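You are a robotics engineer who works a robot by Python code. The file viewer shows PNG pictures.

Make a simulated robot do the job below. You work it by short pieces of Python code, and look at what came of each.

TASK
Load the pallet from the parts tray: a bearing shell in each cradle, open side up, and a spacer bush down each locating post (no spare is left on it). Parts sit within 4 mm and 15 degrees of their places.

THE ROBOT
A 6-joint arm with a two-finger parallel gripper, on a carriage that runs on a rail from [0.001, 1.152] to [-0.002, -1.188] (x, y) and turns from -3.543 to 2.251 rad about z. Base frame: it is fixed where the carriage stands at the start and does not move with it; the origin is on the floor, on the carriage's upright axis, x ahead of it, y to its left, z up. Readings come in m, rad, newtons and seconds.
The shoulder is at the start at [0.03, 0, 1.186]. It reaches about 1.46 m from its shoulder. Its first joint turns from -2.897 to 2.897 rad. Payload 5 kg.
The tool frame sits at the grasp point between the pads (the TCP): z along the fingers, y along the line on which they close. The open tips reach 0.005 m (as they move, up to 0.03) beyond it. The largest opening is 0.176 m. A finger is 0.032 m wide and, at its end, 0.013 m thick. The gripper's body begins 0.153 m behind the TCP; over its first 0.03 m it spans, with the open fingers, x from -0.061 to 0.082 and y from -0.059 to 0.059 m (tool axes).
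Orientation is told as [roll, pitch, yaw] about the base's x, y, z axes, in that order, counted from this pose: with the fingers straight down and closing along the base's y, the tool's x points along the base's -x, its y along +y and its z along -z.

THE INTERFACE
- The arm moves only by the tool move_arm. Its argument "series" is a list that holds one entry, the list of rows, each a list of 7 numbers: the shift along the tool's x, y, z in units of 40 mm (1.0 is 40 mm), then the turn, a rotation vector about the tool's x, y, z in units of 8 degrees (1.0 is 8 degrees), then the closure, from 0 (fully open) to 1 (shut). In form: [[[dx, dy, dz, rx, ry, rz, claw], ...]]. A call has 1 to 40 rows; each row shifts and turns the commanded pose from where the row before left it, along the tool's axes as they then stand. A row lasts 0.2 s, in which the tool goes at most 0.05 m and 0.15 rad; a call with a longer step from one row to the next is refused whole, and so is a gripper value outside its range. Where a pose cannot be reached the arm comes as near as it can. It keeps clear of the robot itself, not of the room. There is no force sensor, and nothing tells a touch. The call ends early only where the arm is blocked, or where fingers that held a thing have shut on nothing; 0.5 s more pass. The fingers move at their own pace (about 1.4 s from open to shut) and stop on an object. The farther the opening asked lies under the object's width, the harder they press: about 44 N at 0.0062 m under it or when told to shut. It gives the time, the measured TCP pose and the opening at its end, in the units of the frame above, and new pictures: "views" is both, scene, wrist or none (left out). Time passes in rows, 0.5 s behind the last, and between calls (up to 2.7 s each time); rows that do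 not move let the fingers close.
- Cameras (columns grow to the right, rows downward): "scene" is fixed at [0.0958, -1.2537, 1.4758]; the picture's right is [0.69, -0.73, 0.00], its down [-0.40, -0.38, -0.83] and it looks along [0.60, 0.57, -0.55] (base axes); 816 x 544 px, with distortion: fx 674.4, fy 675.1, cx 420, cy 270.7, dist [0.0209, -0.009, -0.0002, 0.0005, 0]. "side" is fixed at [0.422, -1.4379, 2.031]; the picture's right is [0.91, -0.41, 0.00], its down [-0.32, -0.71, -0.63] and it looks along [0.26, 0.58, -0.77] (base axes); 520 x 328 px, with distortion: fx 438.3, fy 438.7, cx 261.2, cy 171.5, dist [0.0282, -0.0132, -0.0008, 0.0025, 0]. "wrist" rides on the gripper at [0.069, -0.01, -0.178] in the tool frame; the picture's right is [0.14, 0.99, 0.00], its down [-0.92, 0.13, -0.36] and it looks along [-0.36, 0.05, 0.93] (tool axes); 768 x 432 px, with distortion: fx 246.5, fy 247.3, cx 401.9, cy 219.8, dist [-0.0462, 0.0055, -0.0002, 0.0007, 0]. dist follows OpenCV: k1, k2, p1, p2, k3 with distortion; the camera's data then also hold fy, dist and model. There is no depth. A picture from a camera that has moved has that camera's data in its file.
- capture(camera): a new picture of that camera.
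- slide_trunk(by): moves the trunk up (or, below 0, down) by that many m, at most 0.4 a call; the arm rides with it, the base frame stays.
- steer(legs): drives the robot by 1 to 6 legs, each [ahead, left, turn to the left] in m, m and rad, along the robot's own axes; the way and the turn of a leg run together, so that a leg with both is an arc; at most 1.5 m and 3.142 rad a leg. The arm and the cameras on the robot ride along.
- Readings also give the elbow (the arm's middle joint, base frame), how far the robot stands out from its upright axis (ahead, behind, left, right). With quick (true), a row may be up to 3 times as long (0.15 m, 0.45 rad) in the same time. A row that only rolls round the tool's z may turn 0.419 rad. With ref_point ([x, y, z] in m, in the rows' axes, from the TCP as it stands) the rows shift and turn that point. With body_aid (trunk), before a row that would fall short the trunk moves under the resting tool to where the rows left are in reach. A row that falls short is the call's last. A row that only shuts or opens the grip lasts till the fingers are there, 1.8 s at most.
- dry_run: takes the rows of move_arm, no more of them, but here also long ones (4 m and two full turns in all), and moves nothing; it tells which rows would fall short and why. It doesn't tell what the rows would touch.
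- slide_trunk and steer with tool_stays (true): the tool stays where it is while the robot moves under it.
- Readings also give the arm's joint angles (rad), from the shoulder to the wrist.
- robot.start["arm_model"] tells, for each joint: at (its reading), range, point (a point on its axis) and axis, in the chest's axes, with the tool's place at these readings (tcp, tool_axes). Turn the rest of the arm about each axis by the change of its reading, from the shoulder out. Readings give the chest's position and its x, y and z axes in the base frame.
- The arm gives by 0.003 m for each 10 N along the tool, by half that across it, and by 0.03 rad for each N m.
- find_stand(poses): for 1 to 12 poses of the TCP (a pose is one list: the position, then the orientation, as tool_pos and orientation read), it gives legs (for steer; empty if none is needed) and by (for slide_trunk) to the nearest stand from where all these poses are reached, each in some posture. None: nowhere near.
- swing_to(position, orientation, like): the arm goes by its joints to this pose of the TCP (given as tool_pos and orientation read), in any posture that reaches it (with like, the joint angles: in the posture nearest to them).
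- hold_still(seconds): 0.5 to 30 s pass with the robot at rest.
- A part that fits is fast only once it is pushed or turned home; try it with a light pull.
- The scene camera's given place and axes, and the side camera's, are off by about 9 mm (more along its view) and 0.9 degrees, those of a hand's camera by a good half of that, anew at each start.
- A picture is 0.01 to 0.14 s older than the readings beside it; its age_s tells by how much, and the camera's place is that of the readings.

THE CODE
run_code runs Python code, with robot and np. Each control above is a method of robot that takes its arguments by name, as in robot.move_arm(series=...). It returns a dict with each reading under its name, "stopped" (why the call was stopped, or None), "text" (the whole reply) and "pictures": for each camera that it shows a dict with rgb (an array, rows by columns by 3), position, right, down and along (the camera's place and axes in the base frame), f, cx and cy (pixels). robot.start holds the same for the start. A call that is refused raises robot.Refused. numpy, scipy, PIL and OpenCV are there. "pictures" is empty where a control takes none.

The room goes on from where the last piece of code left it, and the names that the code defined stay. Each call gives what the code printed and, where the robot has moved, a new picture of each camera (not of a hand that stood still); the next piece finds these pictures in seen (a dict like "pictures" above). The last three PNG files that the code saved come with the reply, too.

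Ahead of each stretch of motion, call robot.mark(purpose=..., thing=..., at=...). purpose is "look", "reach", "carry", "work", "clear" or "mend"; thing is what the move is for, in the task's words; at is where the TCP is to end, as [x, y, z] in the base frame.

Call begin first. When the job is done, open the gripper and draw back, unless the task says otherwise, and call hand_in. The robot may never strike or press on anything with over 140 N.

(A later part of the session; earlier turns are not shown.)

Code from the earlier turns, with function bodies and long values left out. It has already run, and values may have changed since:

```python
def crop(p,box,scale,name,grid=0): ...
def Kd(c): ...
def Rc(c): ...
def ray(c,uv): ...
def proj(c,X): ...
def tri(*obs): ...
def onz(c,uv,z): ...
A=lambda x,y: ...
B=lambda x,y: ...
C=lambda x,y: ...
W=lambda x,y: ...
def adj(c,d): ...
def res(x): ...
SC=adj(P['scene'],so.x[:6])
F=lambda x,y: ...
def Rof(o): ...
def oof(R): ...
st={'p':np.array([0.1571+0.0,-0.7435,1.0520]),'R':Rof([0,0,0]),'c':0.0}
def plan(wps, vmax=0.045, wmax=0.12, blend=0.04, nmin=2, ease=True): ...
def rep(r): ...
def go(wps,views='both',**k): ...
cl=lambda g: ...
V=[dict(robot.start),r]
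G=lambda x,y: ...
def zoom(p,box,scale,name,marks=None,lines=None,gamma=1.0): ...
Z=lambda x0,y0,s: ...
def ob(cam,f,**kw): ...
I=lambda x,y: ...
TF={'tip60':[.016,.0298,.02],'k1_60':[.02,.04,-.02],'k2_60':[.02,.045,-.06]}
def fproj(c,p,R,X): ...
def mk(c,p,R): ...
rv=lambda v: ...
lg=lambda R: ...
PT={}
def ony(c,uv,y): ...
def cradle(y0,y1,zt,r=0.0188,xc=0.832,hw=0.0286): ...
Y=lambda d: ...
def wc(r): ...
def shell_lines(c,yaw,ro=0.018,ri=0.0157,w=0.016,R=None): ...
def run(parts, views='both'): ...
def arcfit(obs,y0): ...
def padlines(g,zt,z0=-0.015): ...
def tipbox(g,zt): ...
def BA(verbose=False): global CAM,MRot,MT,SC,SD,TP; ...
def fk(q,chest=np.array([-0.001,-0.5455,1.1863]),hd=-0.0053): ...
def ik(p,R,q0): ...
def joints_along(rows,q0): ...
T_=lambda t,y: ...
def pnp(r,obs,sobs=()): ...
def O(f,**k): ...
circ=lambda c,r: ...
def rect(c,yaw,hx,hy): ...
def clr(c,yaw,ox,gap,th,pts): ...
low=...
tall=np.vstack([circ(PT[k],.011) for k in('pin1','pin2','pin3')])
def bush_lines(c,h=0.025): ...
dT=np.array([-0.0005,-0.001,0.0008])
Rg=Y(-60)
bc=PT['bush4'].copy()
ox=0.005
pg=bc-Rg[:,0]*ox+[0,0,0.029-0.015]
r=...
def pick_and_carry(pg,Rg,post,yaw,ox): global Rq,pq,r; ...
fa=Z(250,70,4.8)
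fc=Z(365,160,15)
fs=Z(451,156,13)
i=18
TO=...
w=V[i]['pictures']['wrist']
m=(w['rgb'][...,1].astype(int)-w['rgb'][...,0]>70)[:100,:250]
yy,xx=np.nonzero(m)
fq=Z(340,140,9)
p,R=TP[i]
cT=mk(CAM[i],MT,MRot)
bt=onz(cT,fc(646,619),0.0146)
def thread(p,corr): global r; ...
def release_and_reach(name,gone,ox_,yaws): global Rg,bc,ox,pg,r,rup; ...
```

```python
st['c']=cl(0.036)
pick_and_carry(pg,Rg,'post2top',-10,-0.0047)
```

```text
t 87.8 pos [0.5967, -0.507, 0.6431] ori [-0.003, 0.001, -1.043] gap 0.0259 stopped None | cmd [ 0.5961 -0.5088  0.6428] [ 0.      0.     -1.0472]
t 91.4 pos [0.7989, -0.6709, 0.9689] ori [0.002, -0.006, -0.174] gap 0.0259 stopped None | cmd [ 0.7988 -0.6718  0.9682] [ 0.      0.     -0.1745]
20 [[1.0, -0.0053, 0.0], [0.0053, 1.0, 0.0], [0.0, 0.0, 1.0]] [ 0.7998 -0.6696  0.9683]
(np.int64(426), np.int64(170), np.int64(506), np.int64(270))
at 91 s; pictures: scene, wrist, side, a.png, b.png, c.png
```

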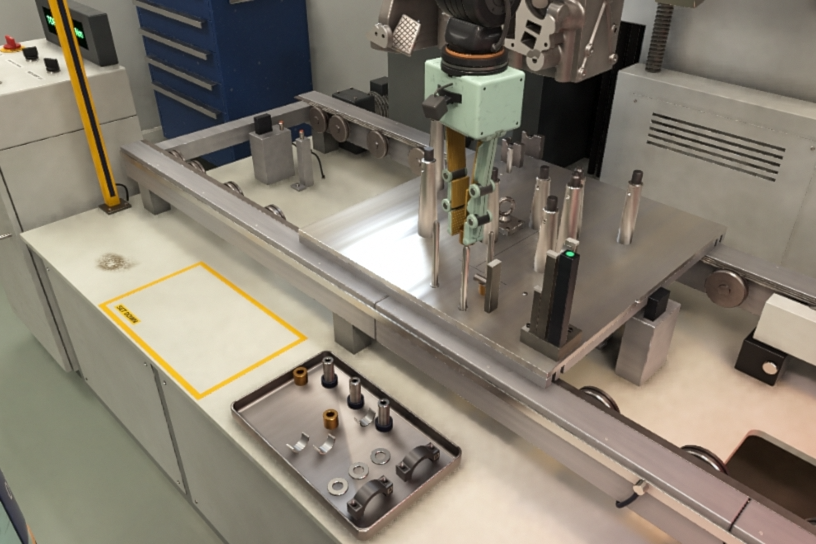

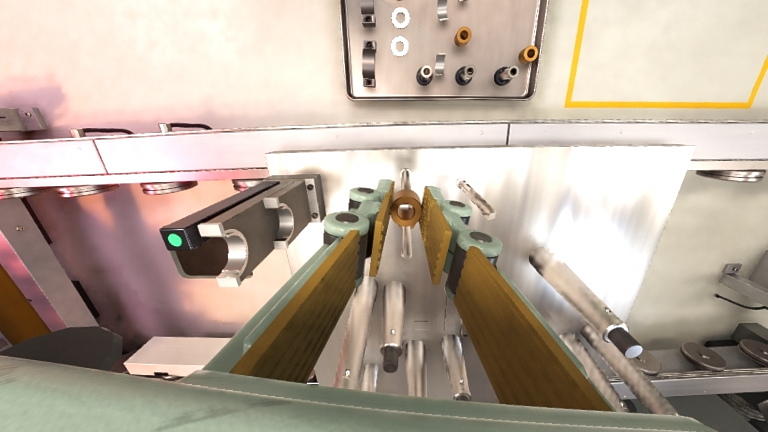

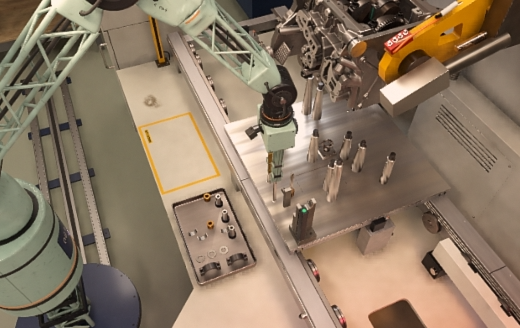

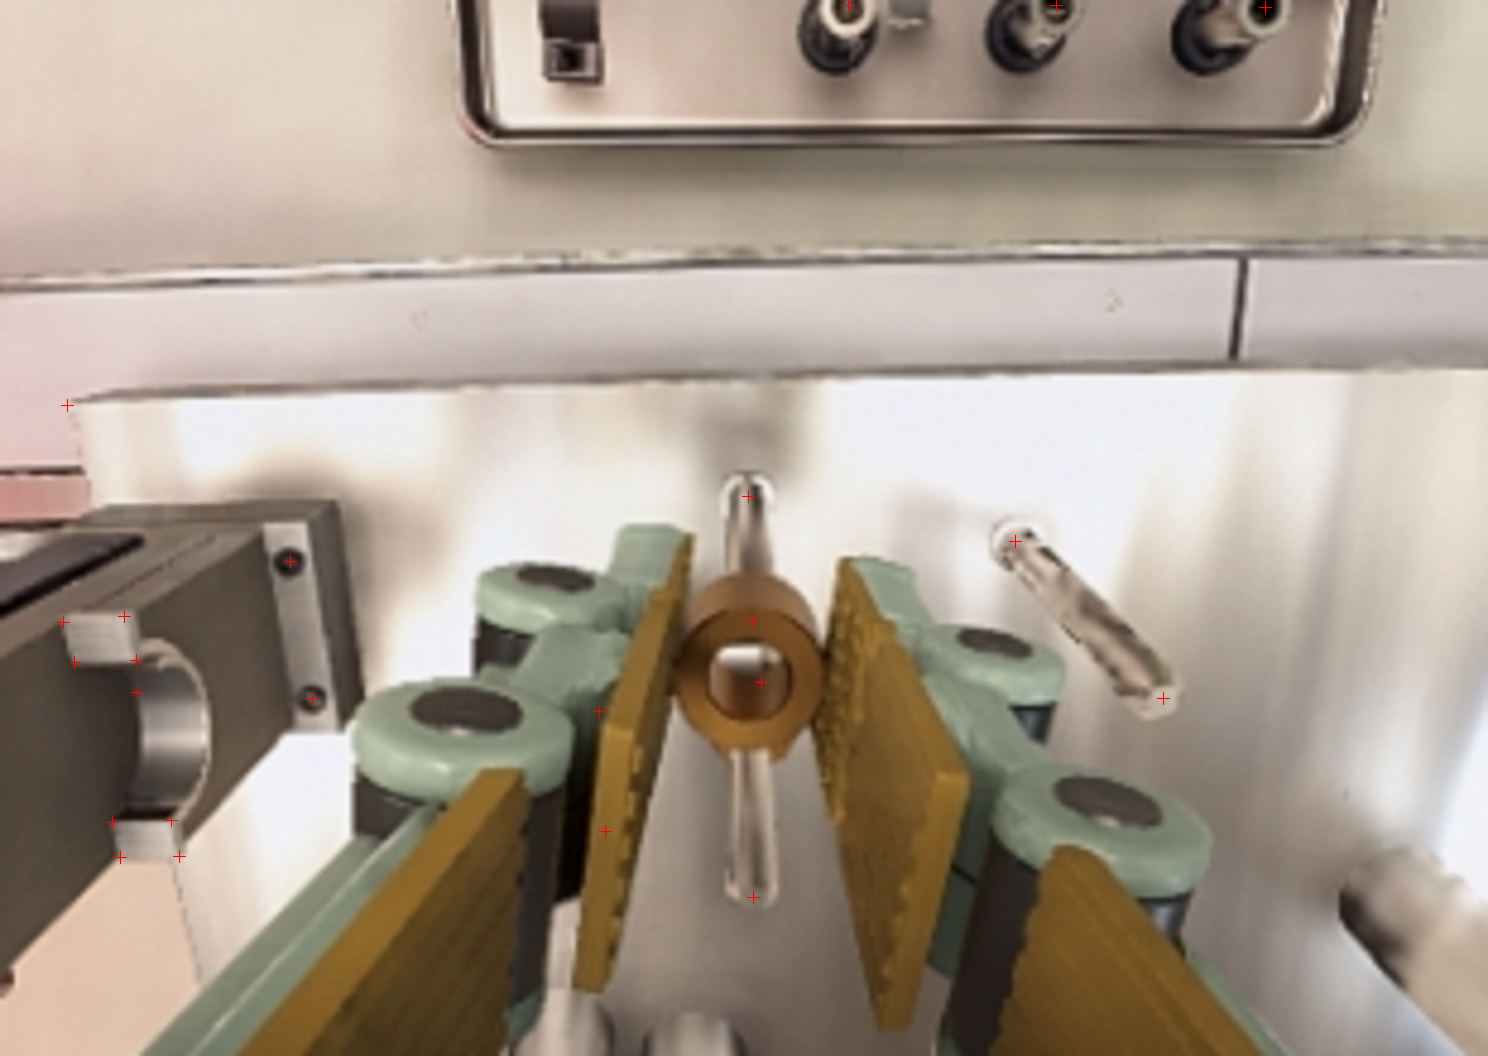

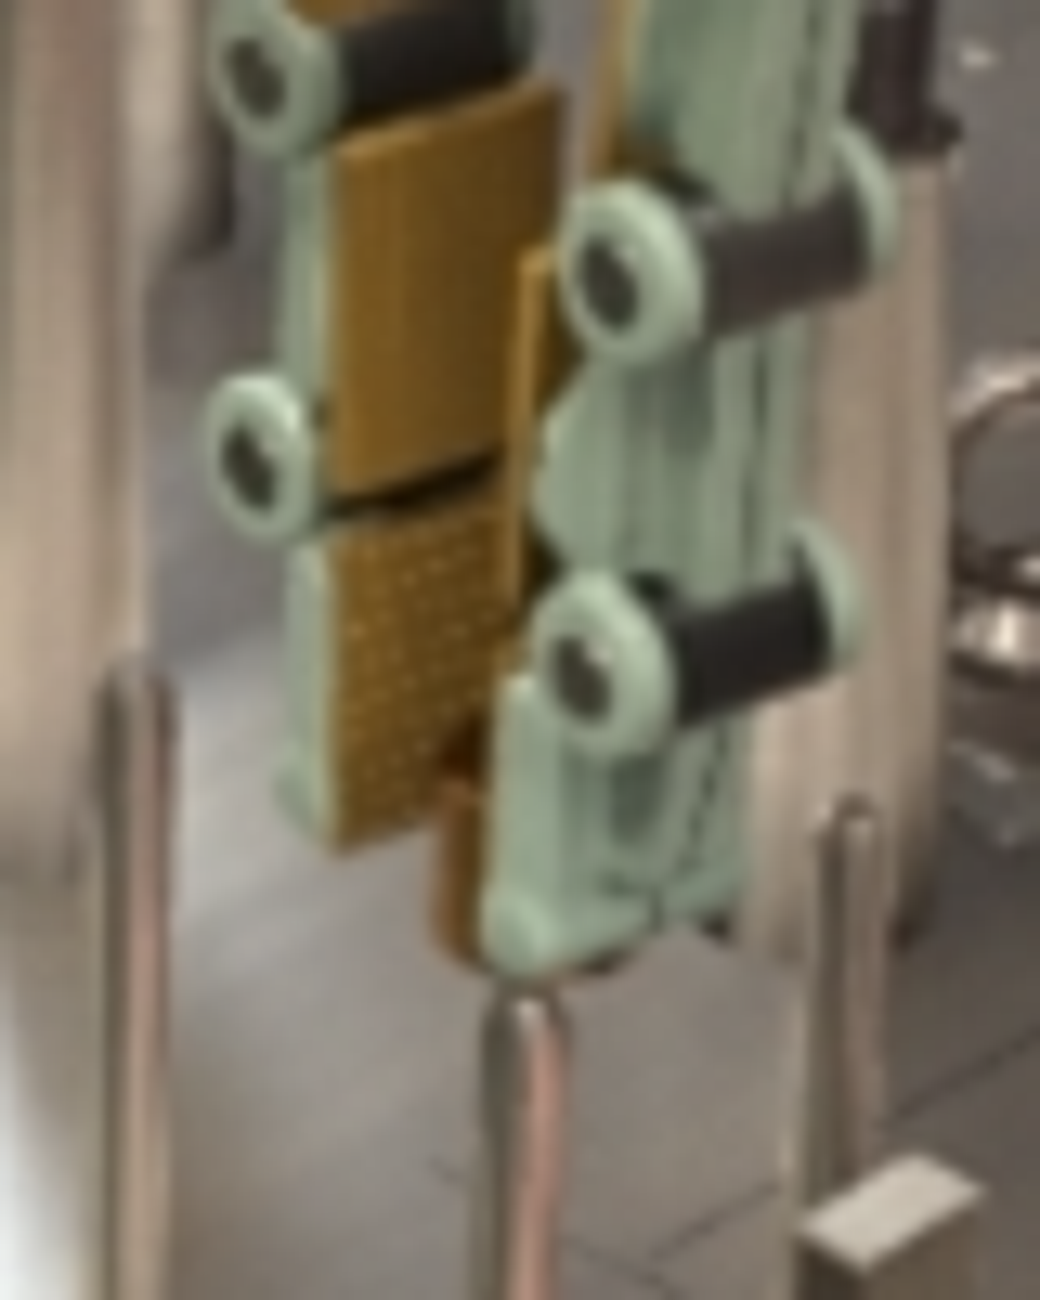

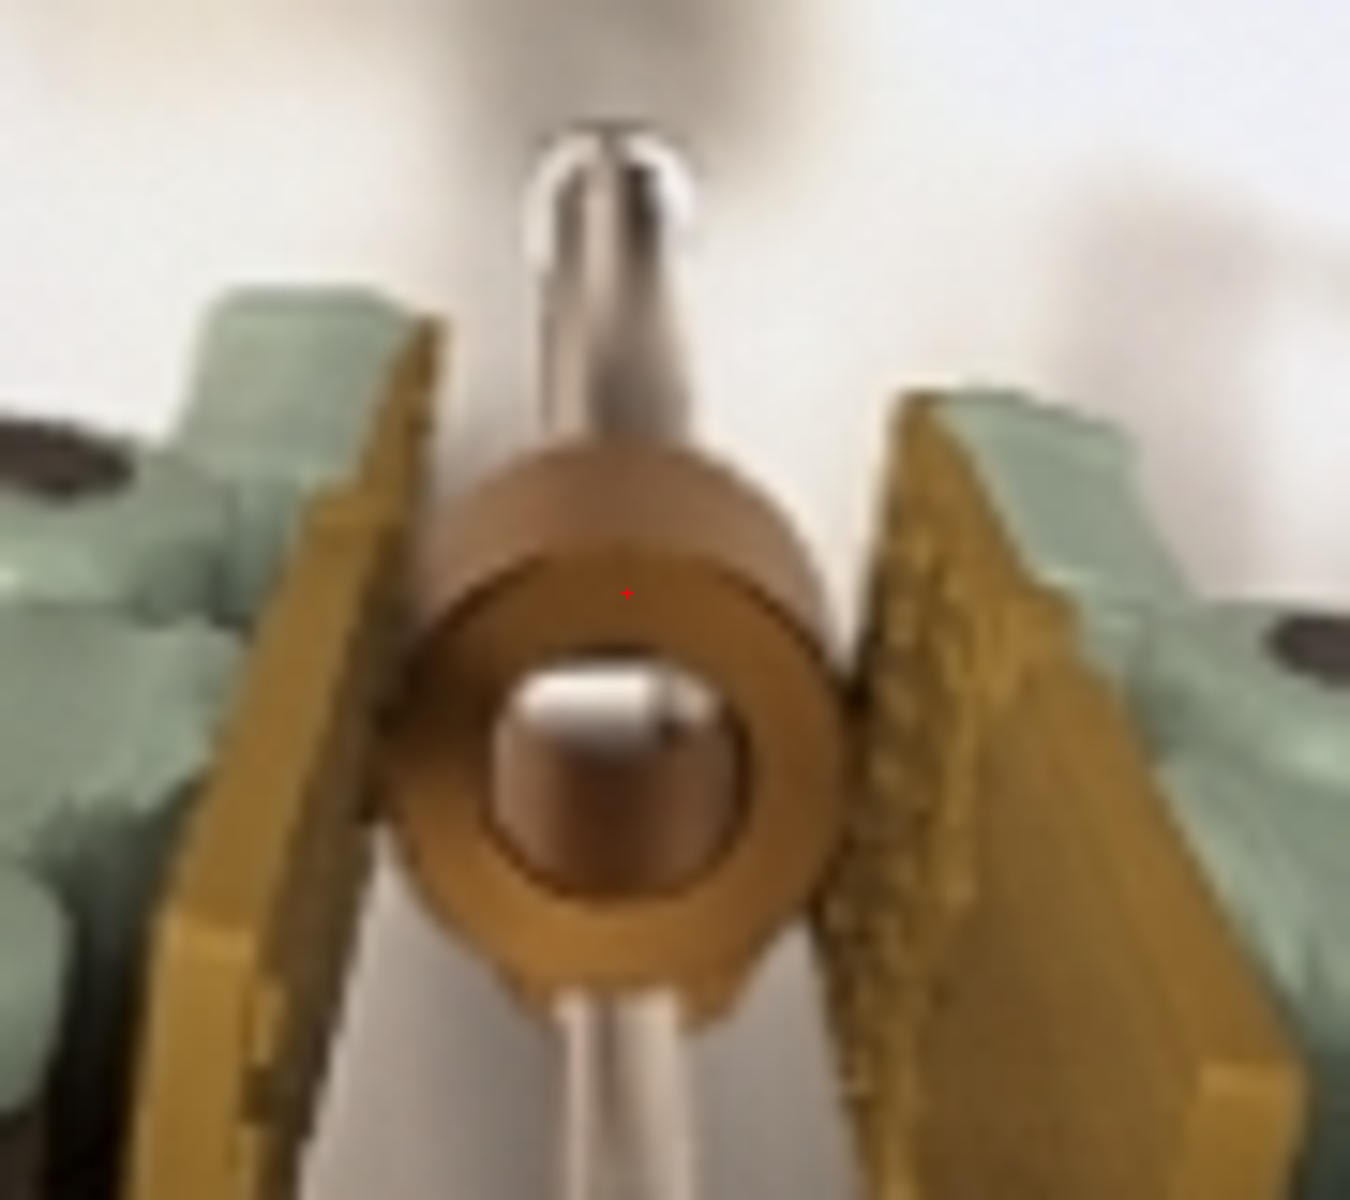

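```python
def green(r):
    w=r['pictures']['wrist']; m=(w['rgb'][...,1].astype(int)-w['rgb'][...,0]>70); yy,xx=np.nonzero(m); print('green px',len(xx),xx.std()); return np.array([xx.mean(),yy.mean()])
fs=Z(426,170,13)
kk=lambda a1,a2,b1,b2:[(TF['k1_25']*[1,1,1],fs(*a1)),(TF['k1_25']*[1,-1,1],fs(*a2)),(TF['k2_25']*[1,1,1],fs(*b1)),(TF['k2_25']*[1,-1,1],fs(*b2))]
p,R,c=pnp(r,{**O(fa,bolt=(289,562),bolt3=(312,699),post3top=(751,893),post1top=(1158,698),pin1=(1265,8),pin3=(848,7)),**O(fc,post2bot=(610,200)),'green':green(r)},kk((248,465),(580,678),(255,76),(605,283)))
bt=onz(cT,fc(616,772),0.0148); bb=p+R@(bt+[0,0,.025]); corr=PT['post2top'][:2]-bb[:2]; print(bt,bb,corr)
assert np.abs(corr).max()<0.002
thread(p,corr)
```

```text
green px 130 3.477944029819372
pnp [ 0.7988 -0.6704  0.969 ] [ 0.0016 -0.0066 -0.1741] max px 0.861883644004763
[-0.0043 -0.0003  0.0148] [ 0.8032 -0.6714  0.9293] [-0.      0.0004]
t 92.5 pos [0.7992, -0.6691, 0.939] ori [0.004, -0.004, -0.176] gap 0.0259 stopped None | cmd [ 0.7988 -0.6714  0.9382] [ 0.      0.     -0.1745]
[[1.0, -0.0053, 0.0001], [0.0053, 1.0, 0.0], [-0.0001, 0.0, 1.0]]
t 94.5 pos [0.7991, -0.6695, 0.8434] ori [0.002, 0.0, -0.175] gap 0.0259 stopped None | cmd [ 0.7988 -0.6714  0.8423] [ 0.      0.     -0.1745]
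[[1.0, -0.0052, 0.0], [0.0052, 1.0, 0.0], [0.0, 0.0, 1.0]] [ 0.7996 -0.6686  0.8426]
at 95 s; pictures: scene, wrist, side, b.png, a.png
```

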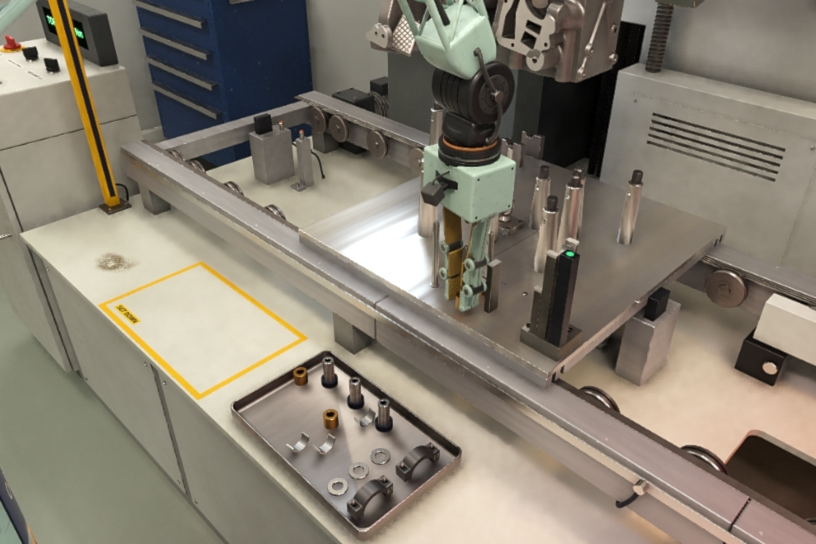

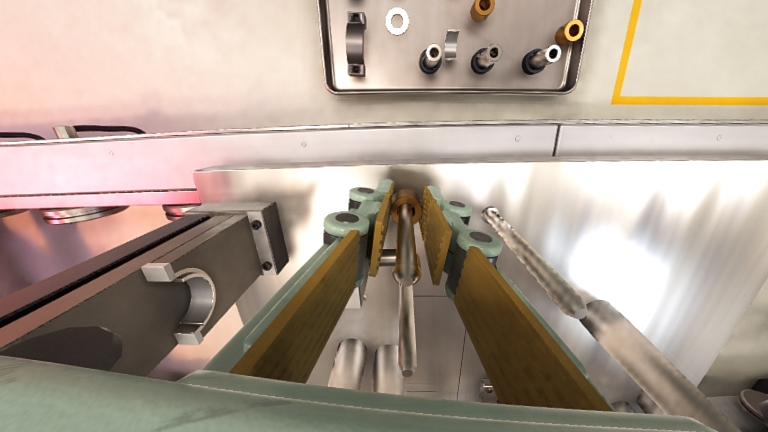

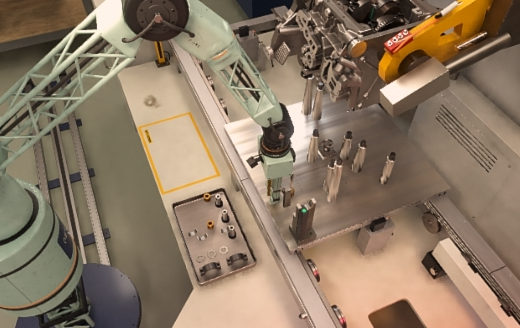

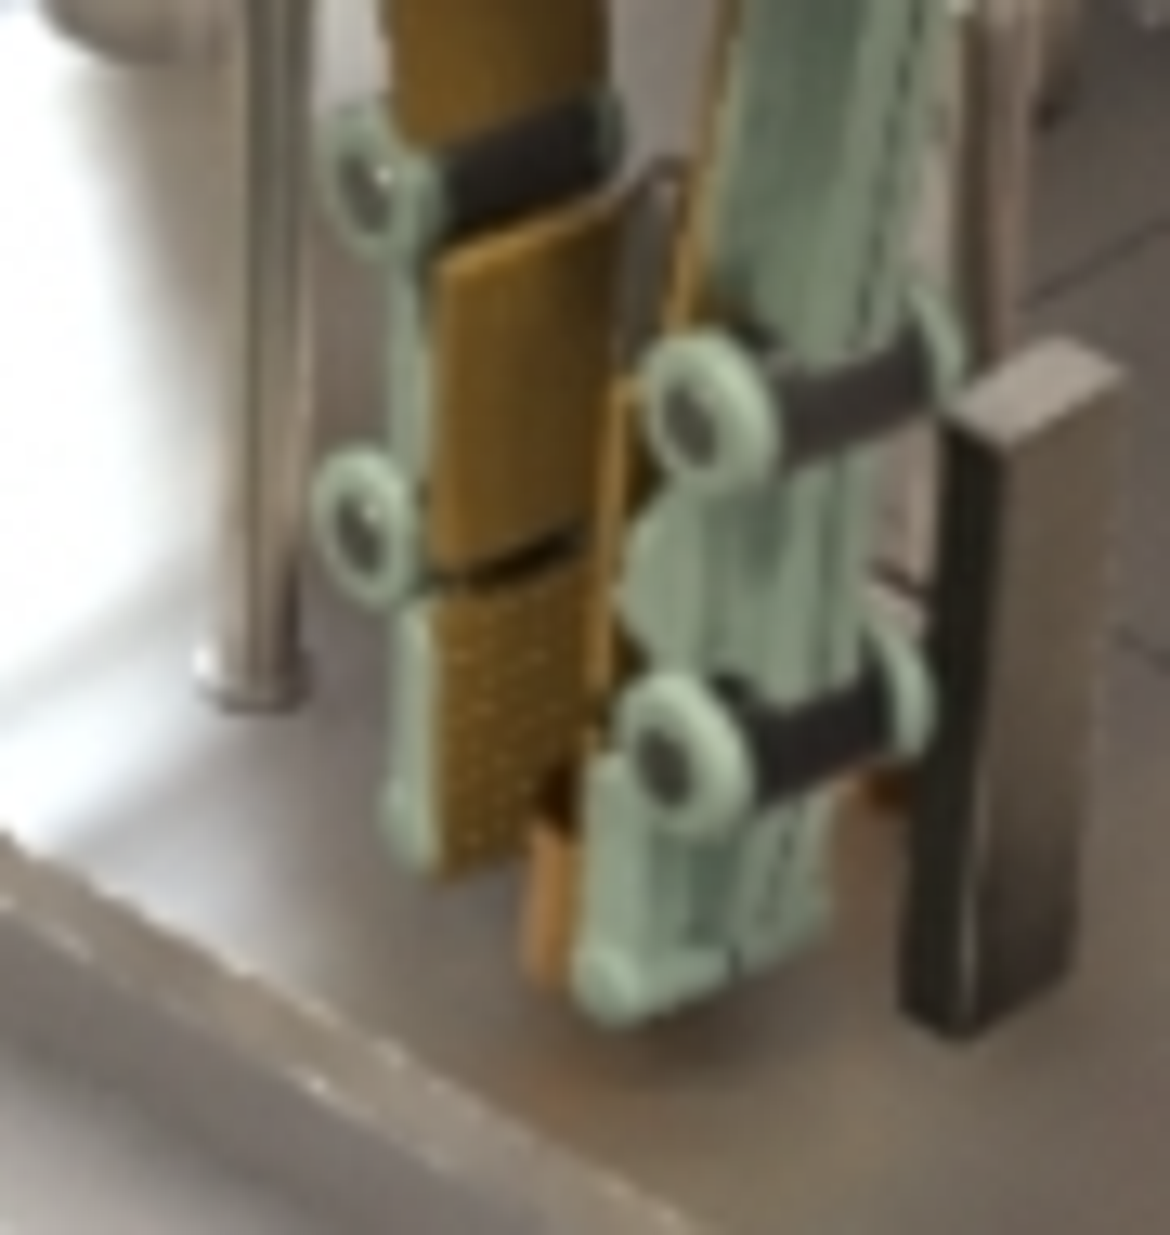

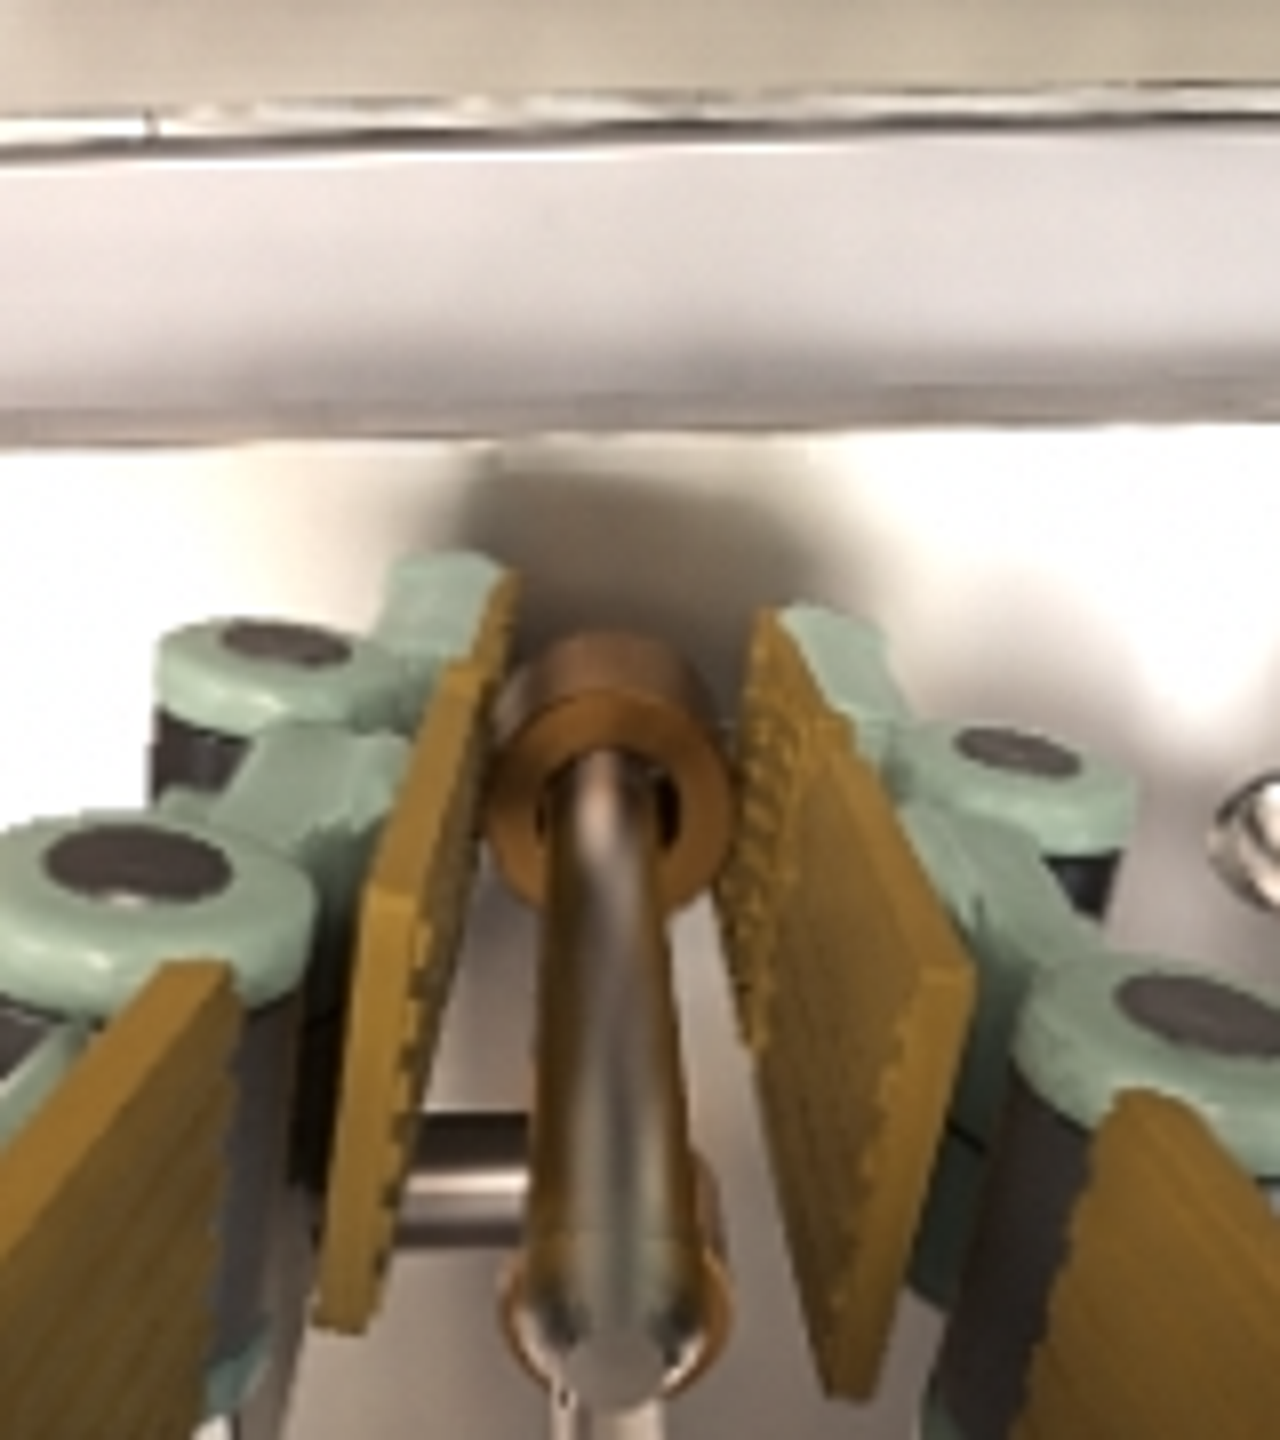

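```python
rlow2=r
release_and_reach('bush3',['bush4','bush2'],0.0,[-5,0,5,10,15])
```

```text
t 95.3 pos [0.7991, -0.6695, 0.8433] ori [0.004, -0.002, -0.177] gap 0.0402 stopped None | cmd [ 0.7988 -0.6714  0.8423] [ 0.      0.     -0.1745]
t 96.8 pos [0.7989, -0.6696, 0.9751] ori [0.004, -0.006, -0.176] gap 0.0402 stopped None | cmd [ 0.7988 -0.6714  0.975 ] [ 0.      0.     -0.1745]
[(np.float64(5.0), -5), (np.float64(8.1), 0), (np.float64(5.3), 5), (np.float64(2.3), 10), (np.float64(0.0), 15)]
t 99.6 pos [0.5945, -0.5625, 0.6684] ori [0.003, -0.003, -0.004] gap 0.0402 stopped None | cmd [ 0.5939 -0.564   0.6687] [0. 0. 0.]
at 100 s; pictures: scene, wrist, side, c.png, a.png, b.png
```

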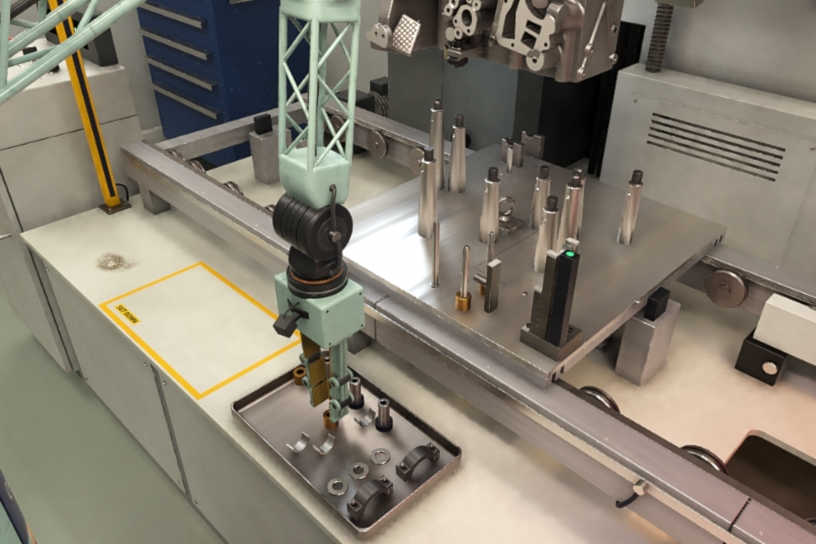

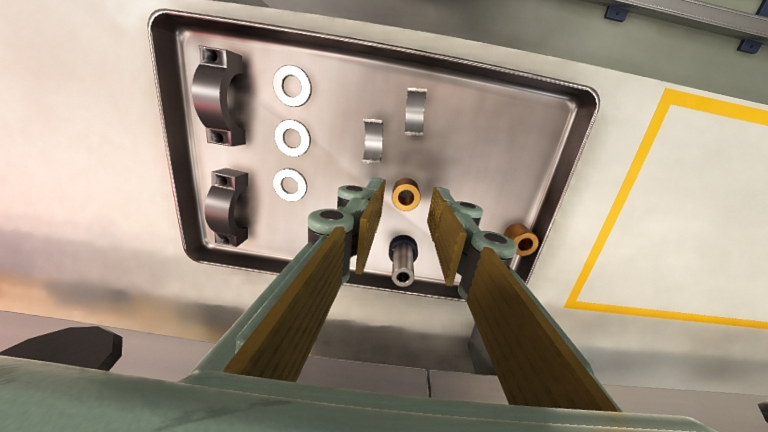

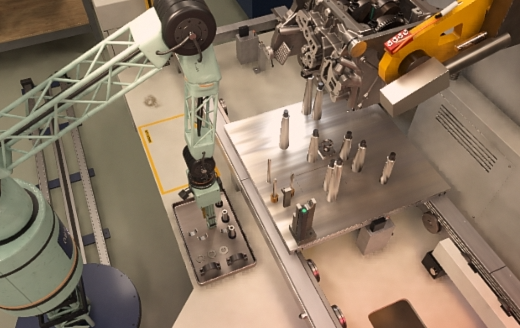

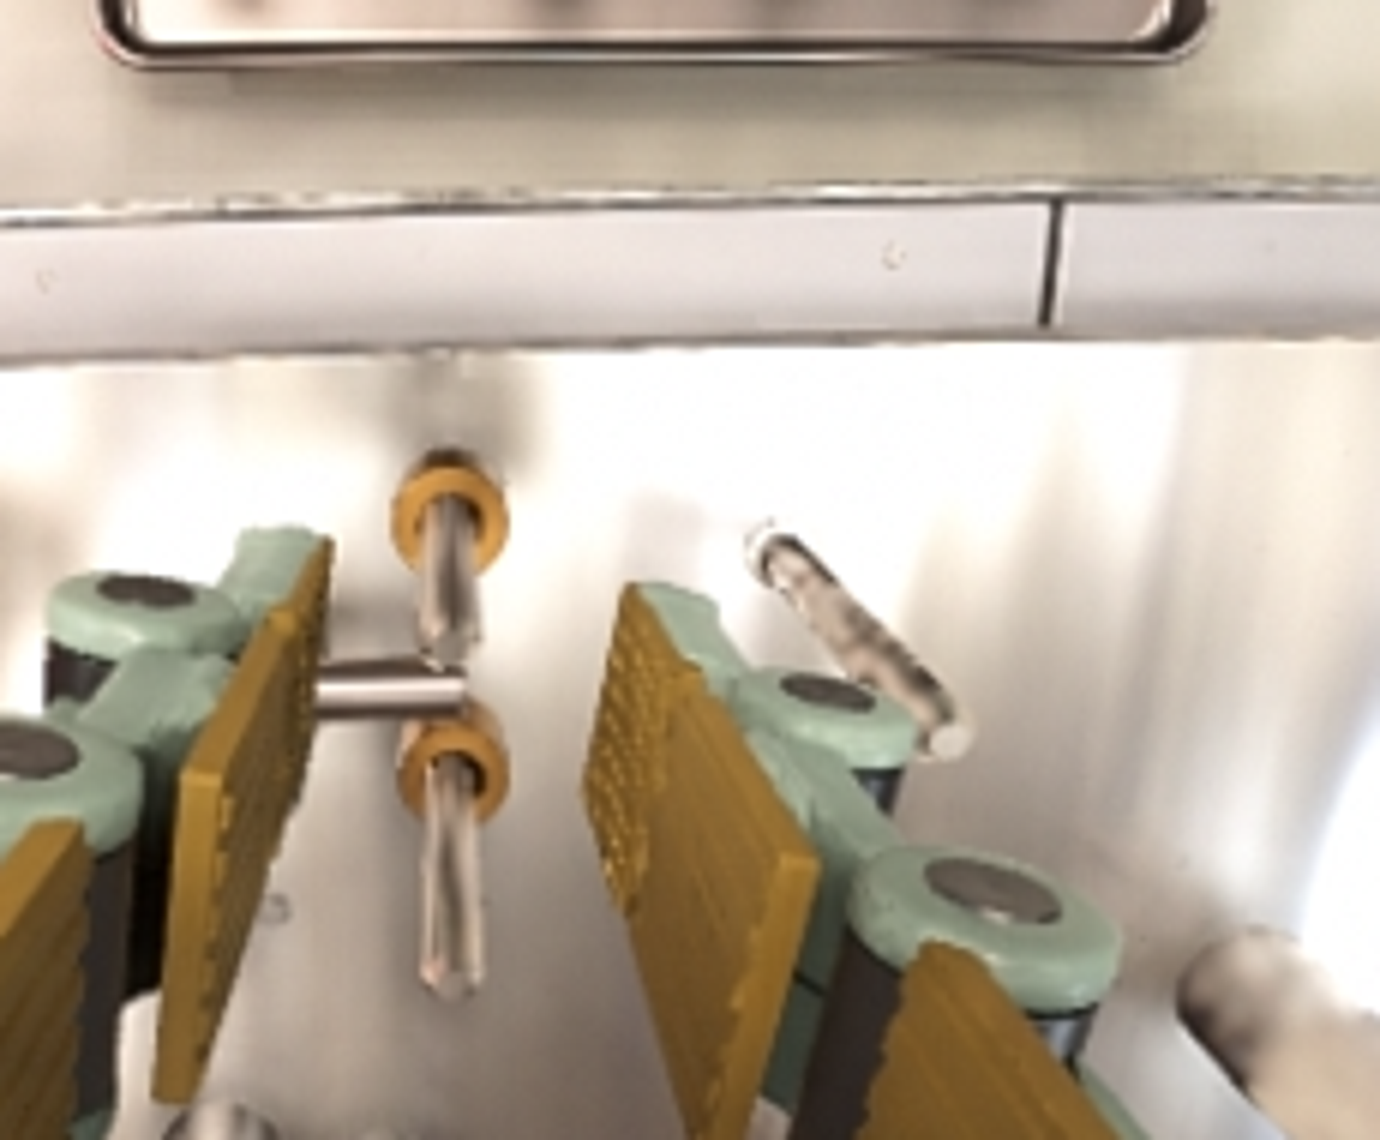

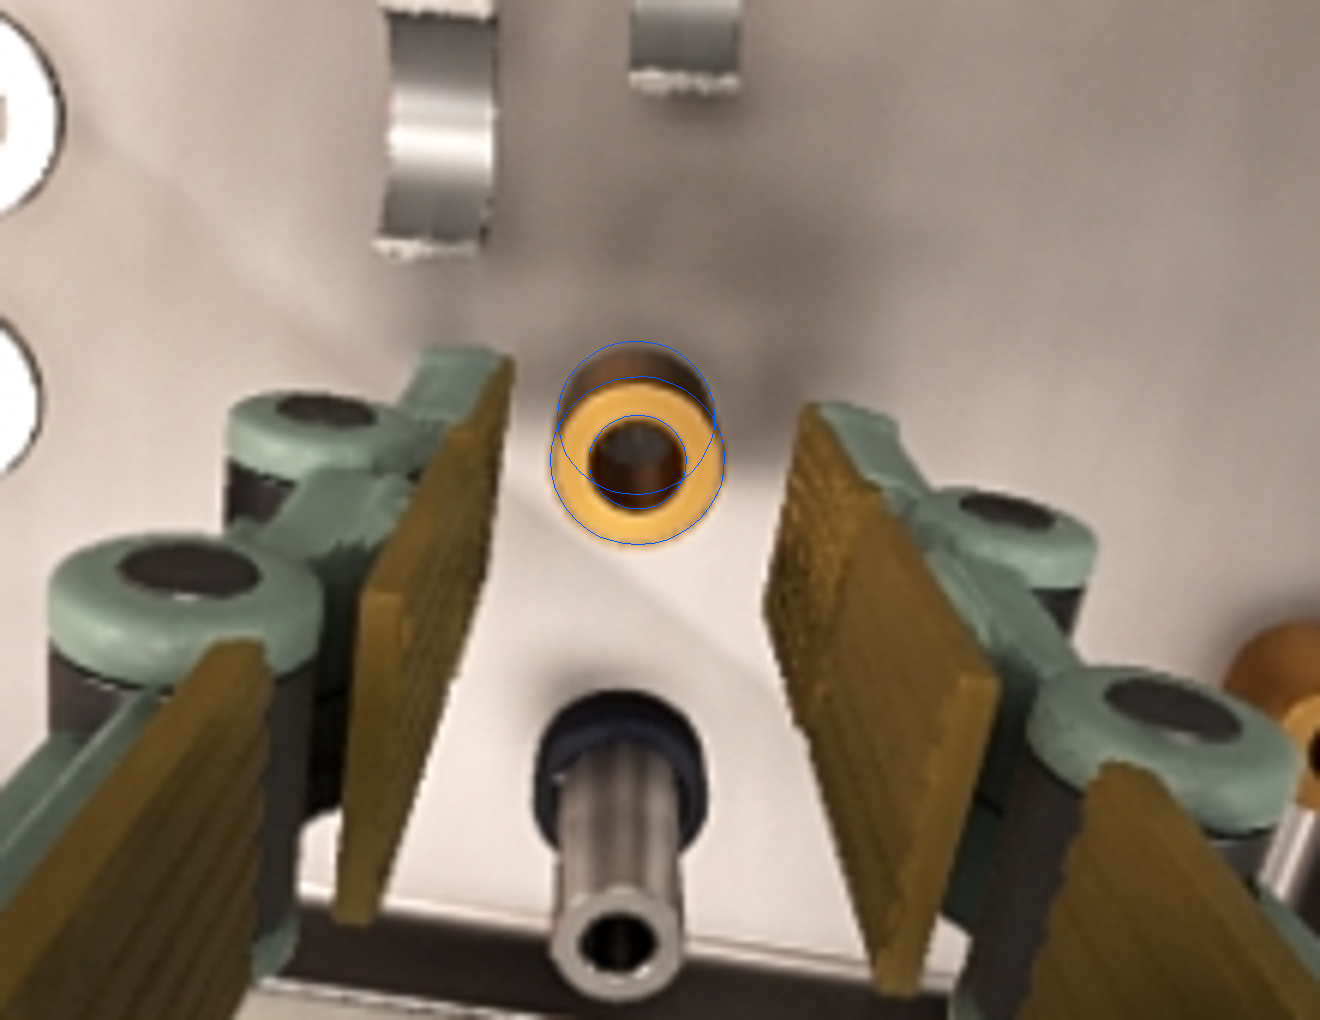

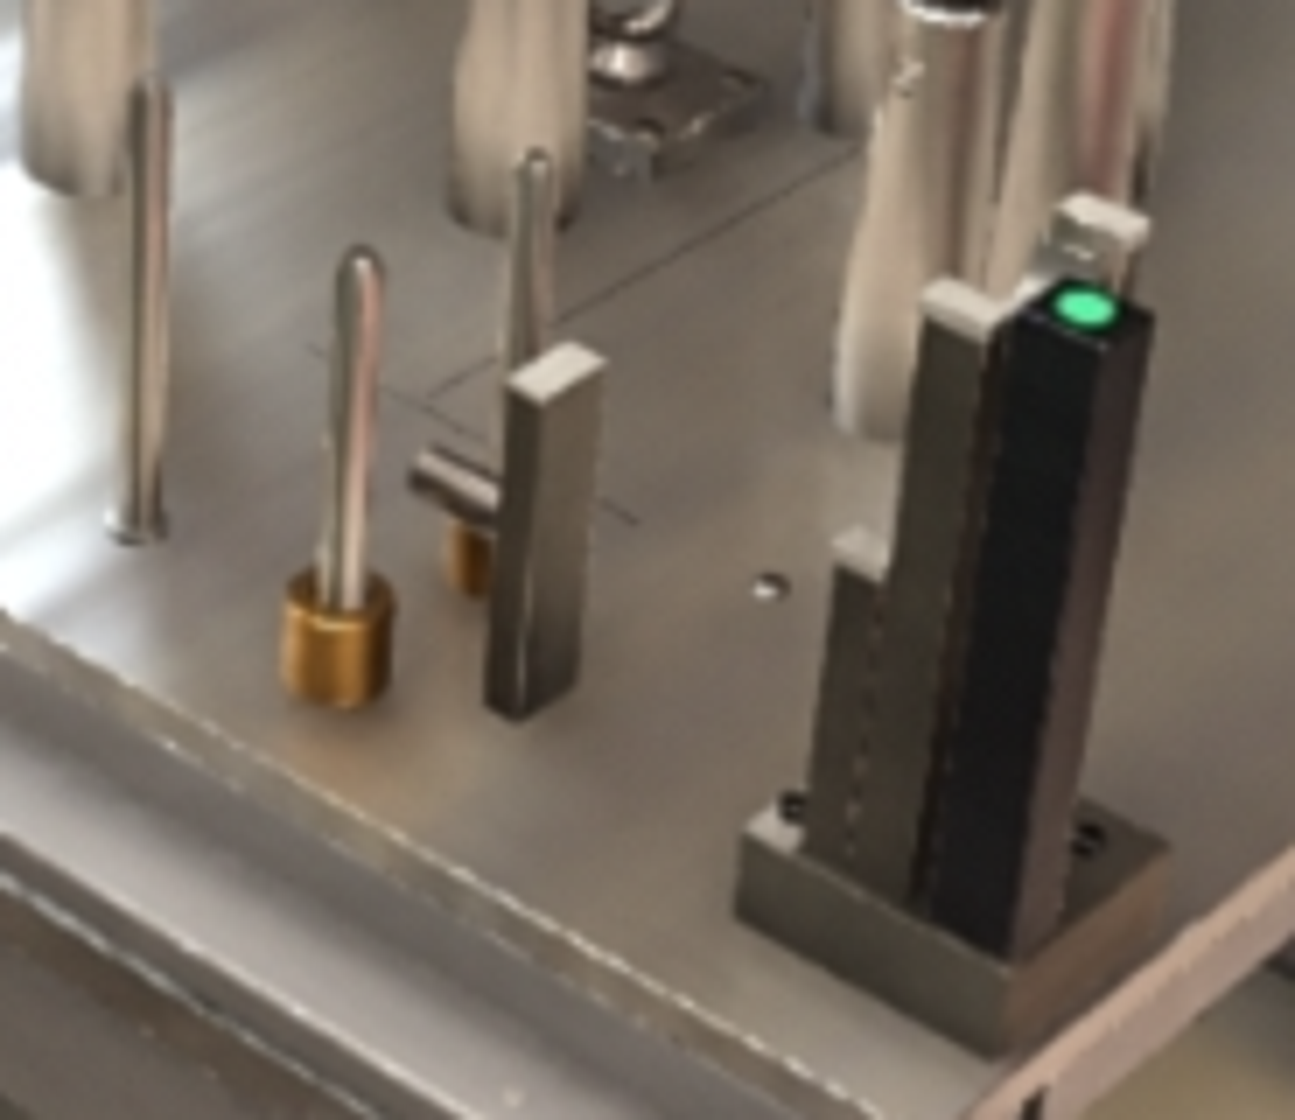

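```python
pick_and_carry(pg,Rg,'post1top',0,0.0)
```

```text
t 101.8 pos [0.5952, -0.5642, 0.6429] ori [0.001, -0.003, 0.005] gap 0.026 stopped None | cmd [ 0.5939 -0.564   0.6427] [0. 0. 0.]
t 105.3 pos [0.8167, -0.5918, 0.9742] ori [0.001, -0.005, 0.005] gap 0.026 stopped None | cmd [ 0.8186 -0.5936  0.9746] [0. 0. 0.]
22 [[1.0, -0.0053, 0.0001], [0.0053, 1.0, 0.0], [-0.0001, 0.0, 1.0]] [ 0.8185 -0.5919  0.9743]
(np.int64(395), np.int64(145), np.int64(475), np.int64(245))
at 105 s; pictures: scene, wrist, side, a.png, b.png, c.png
```

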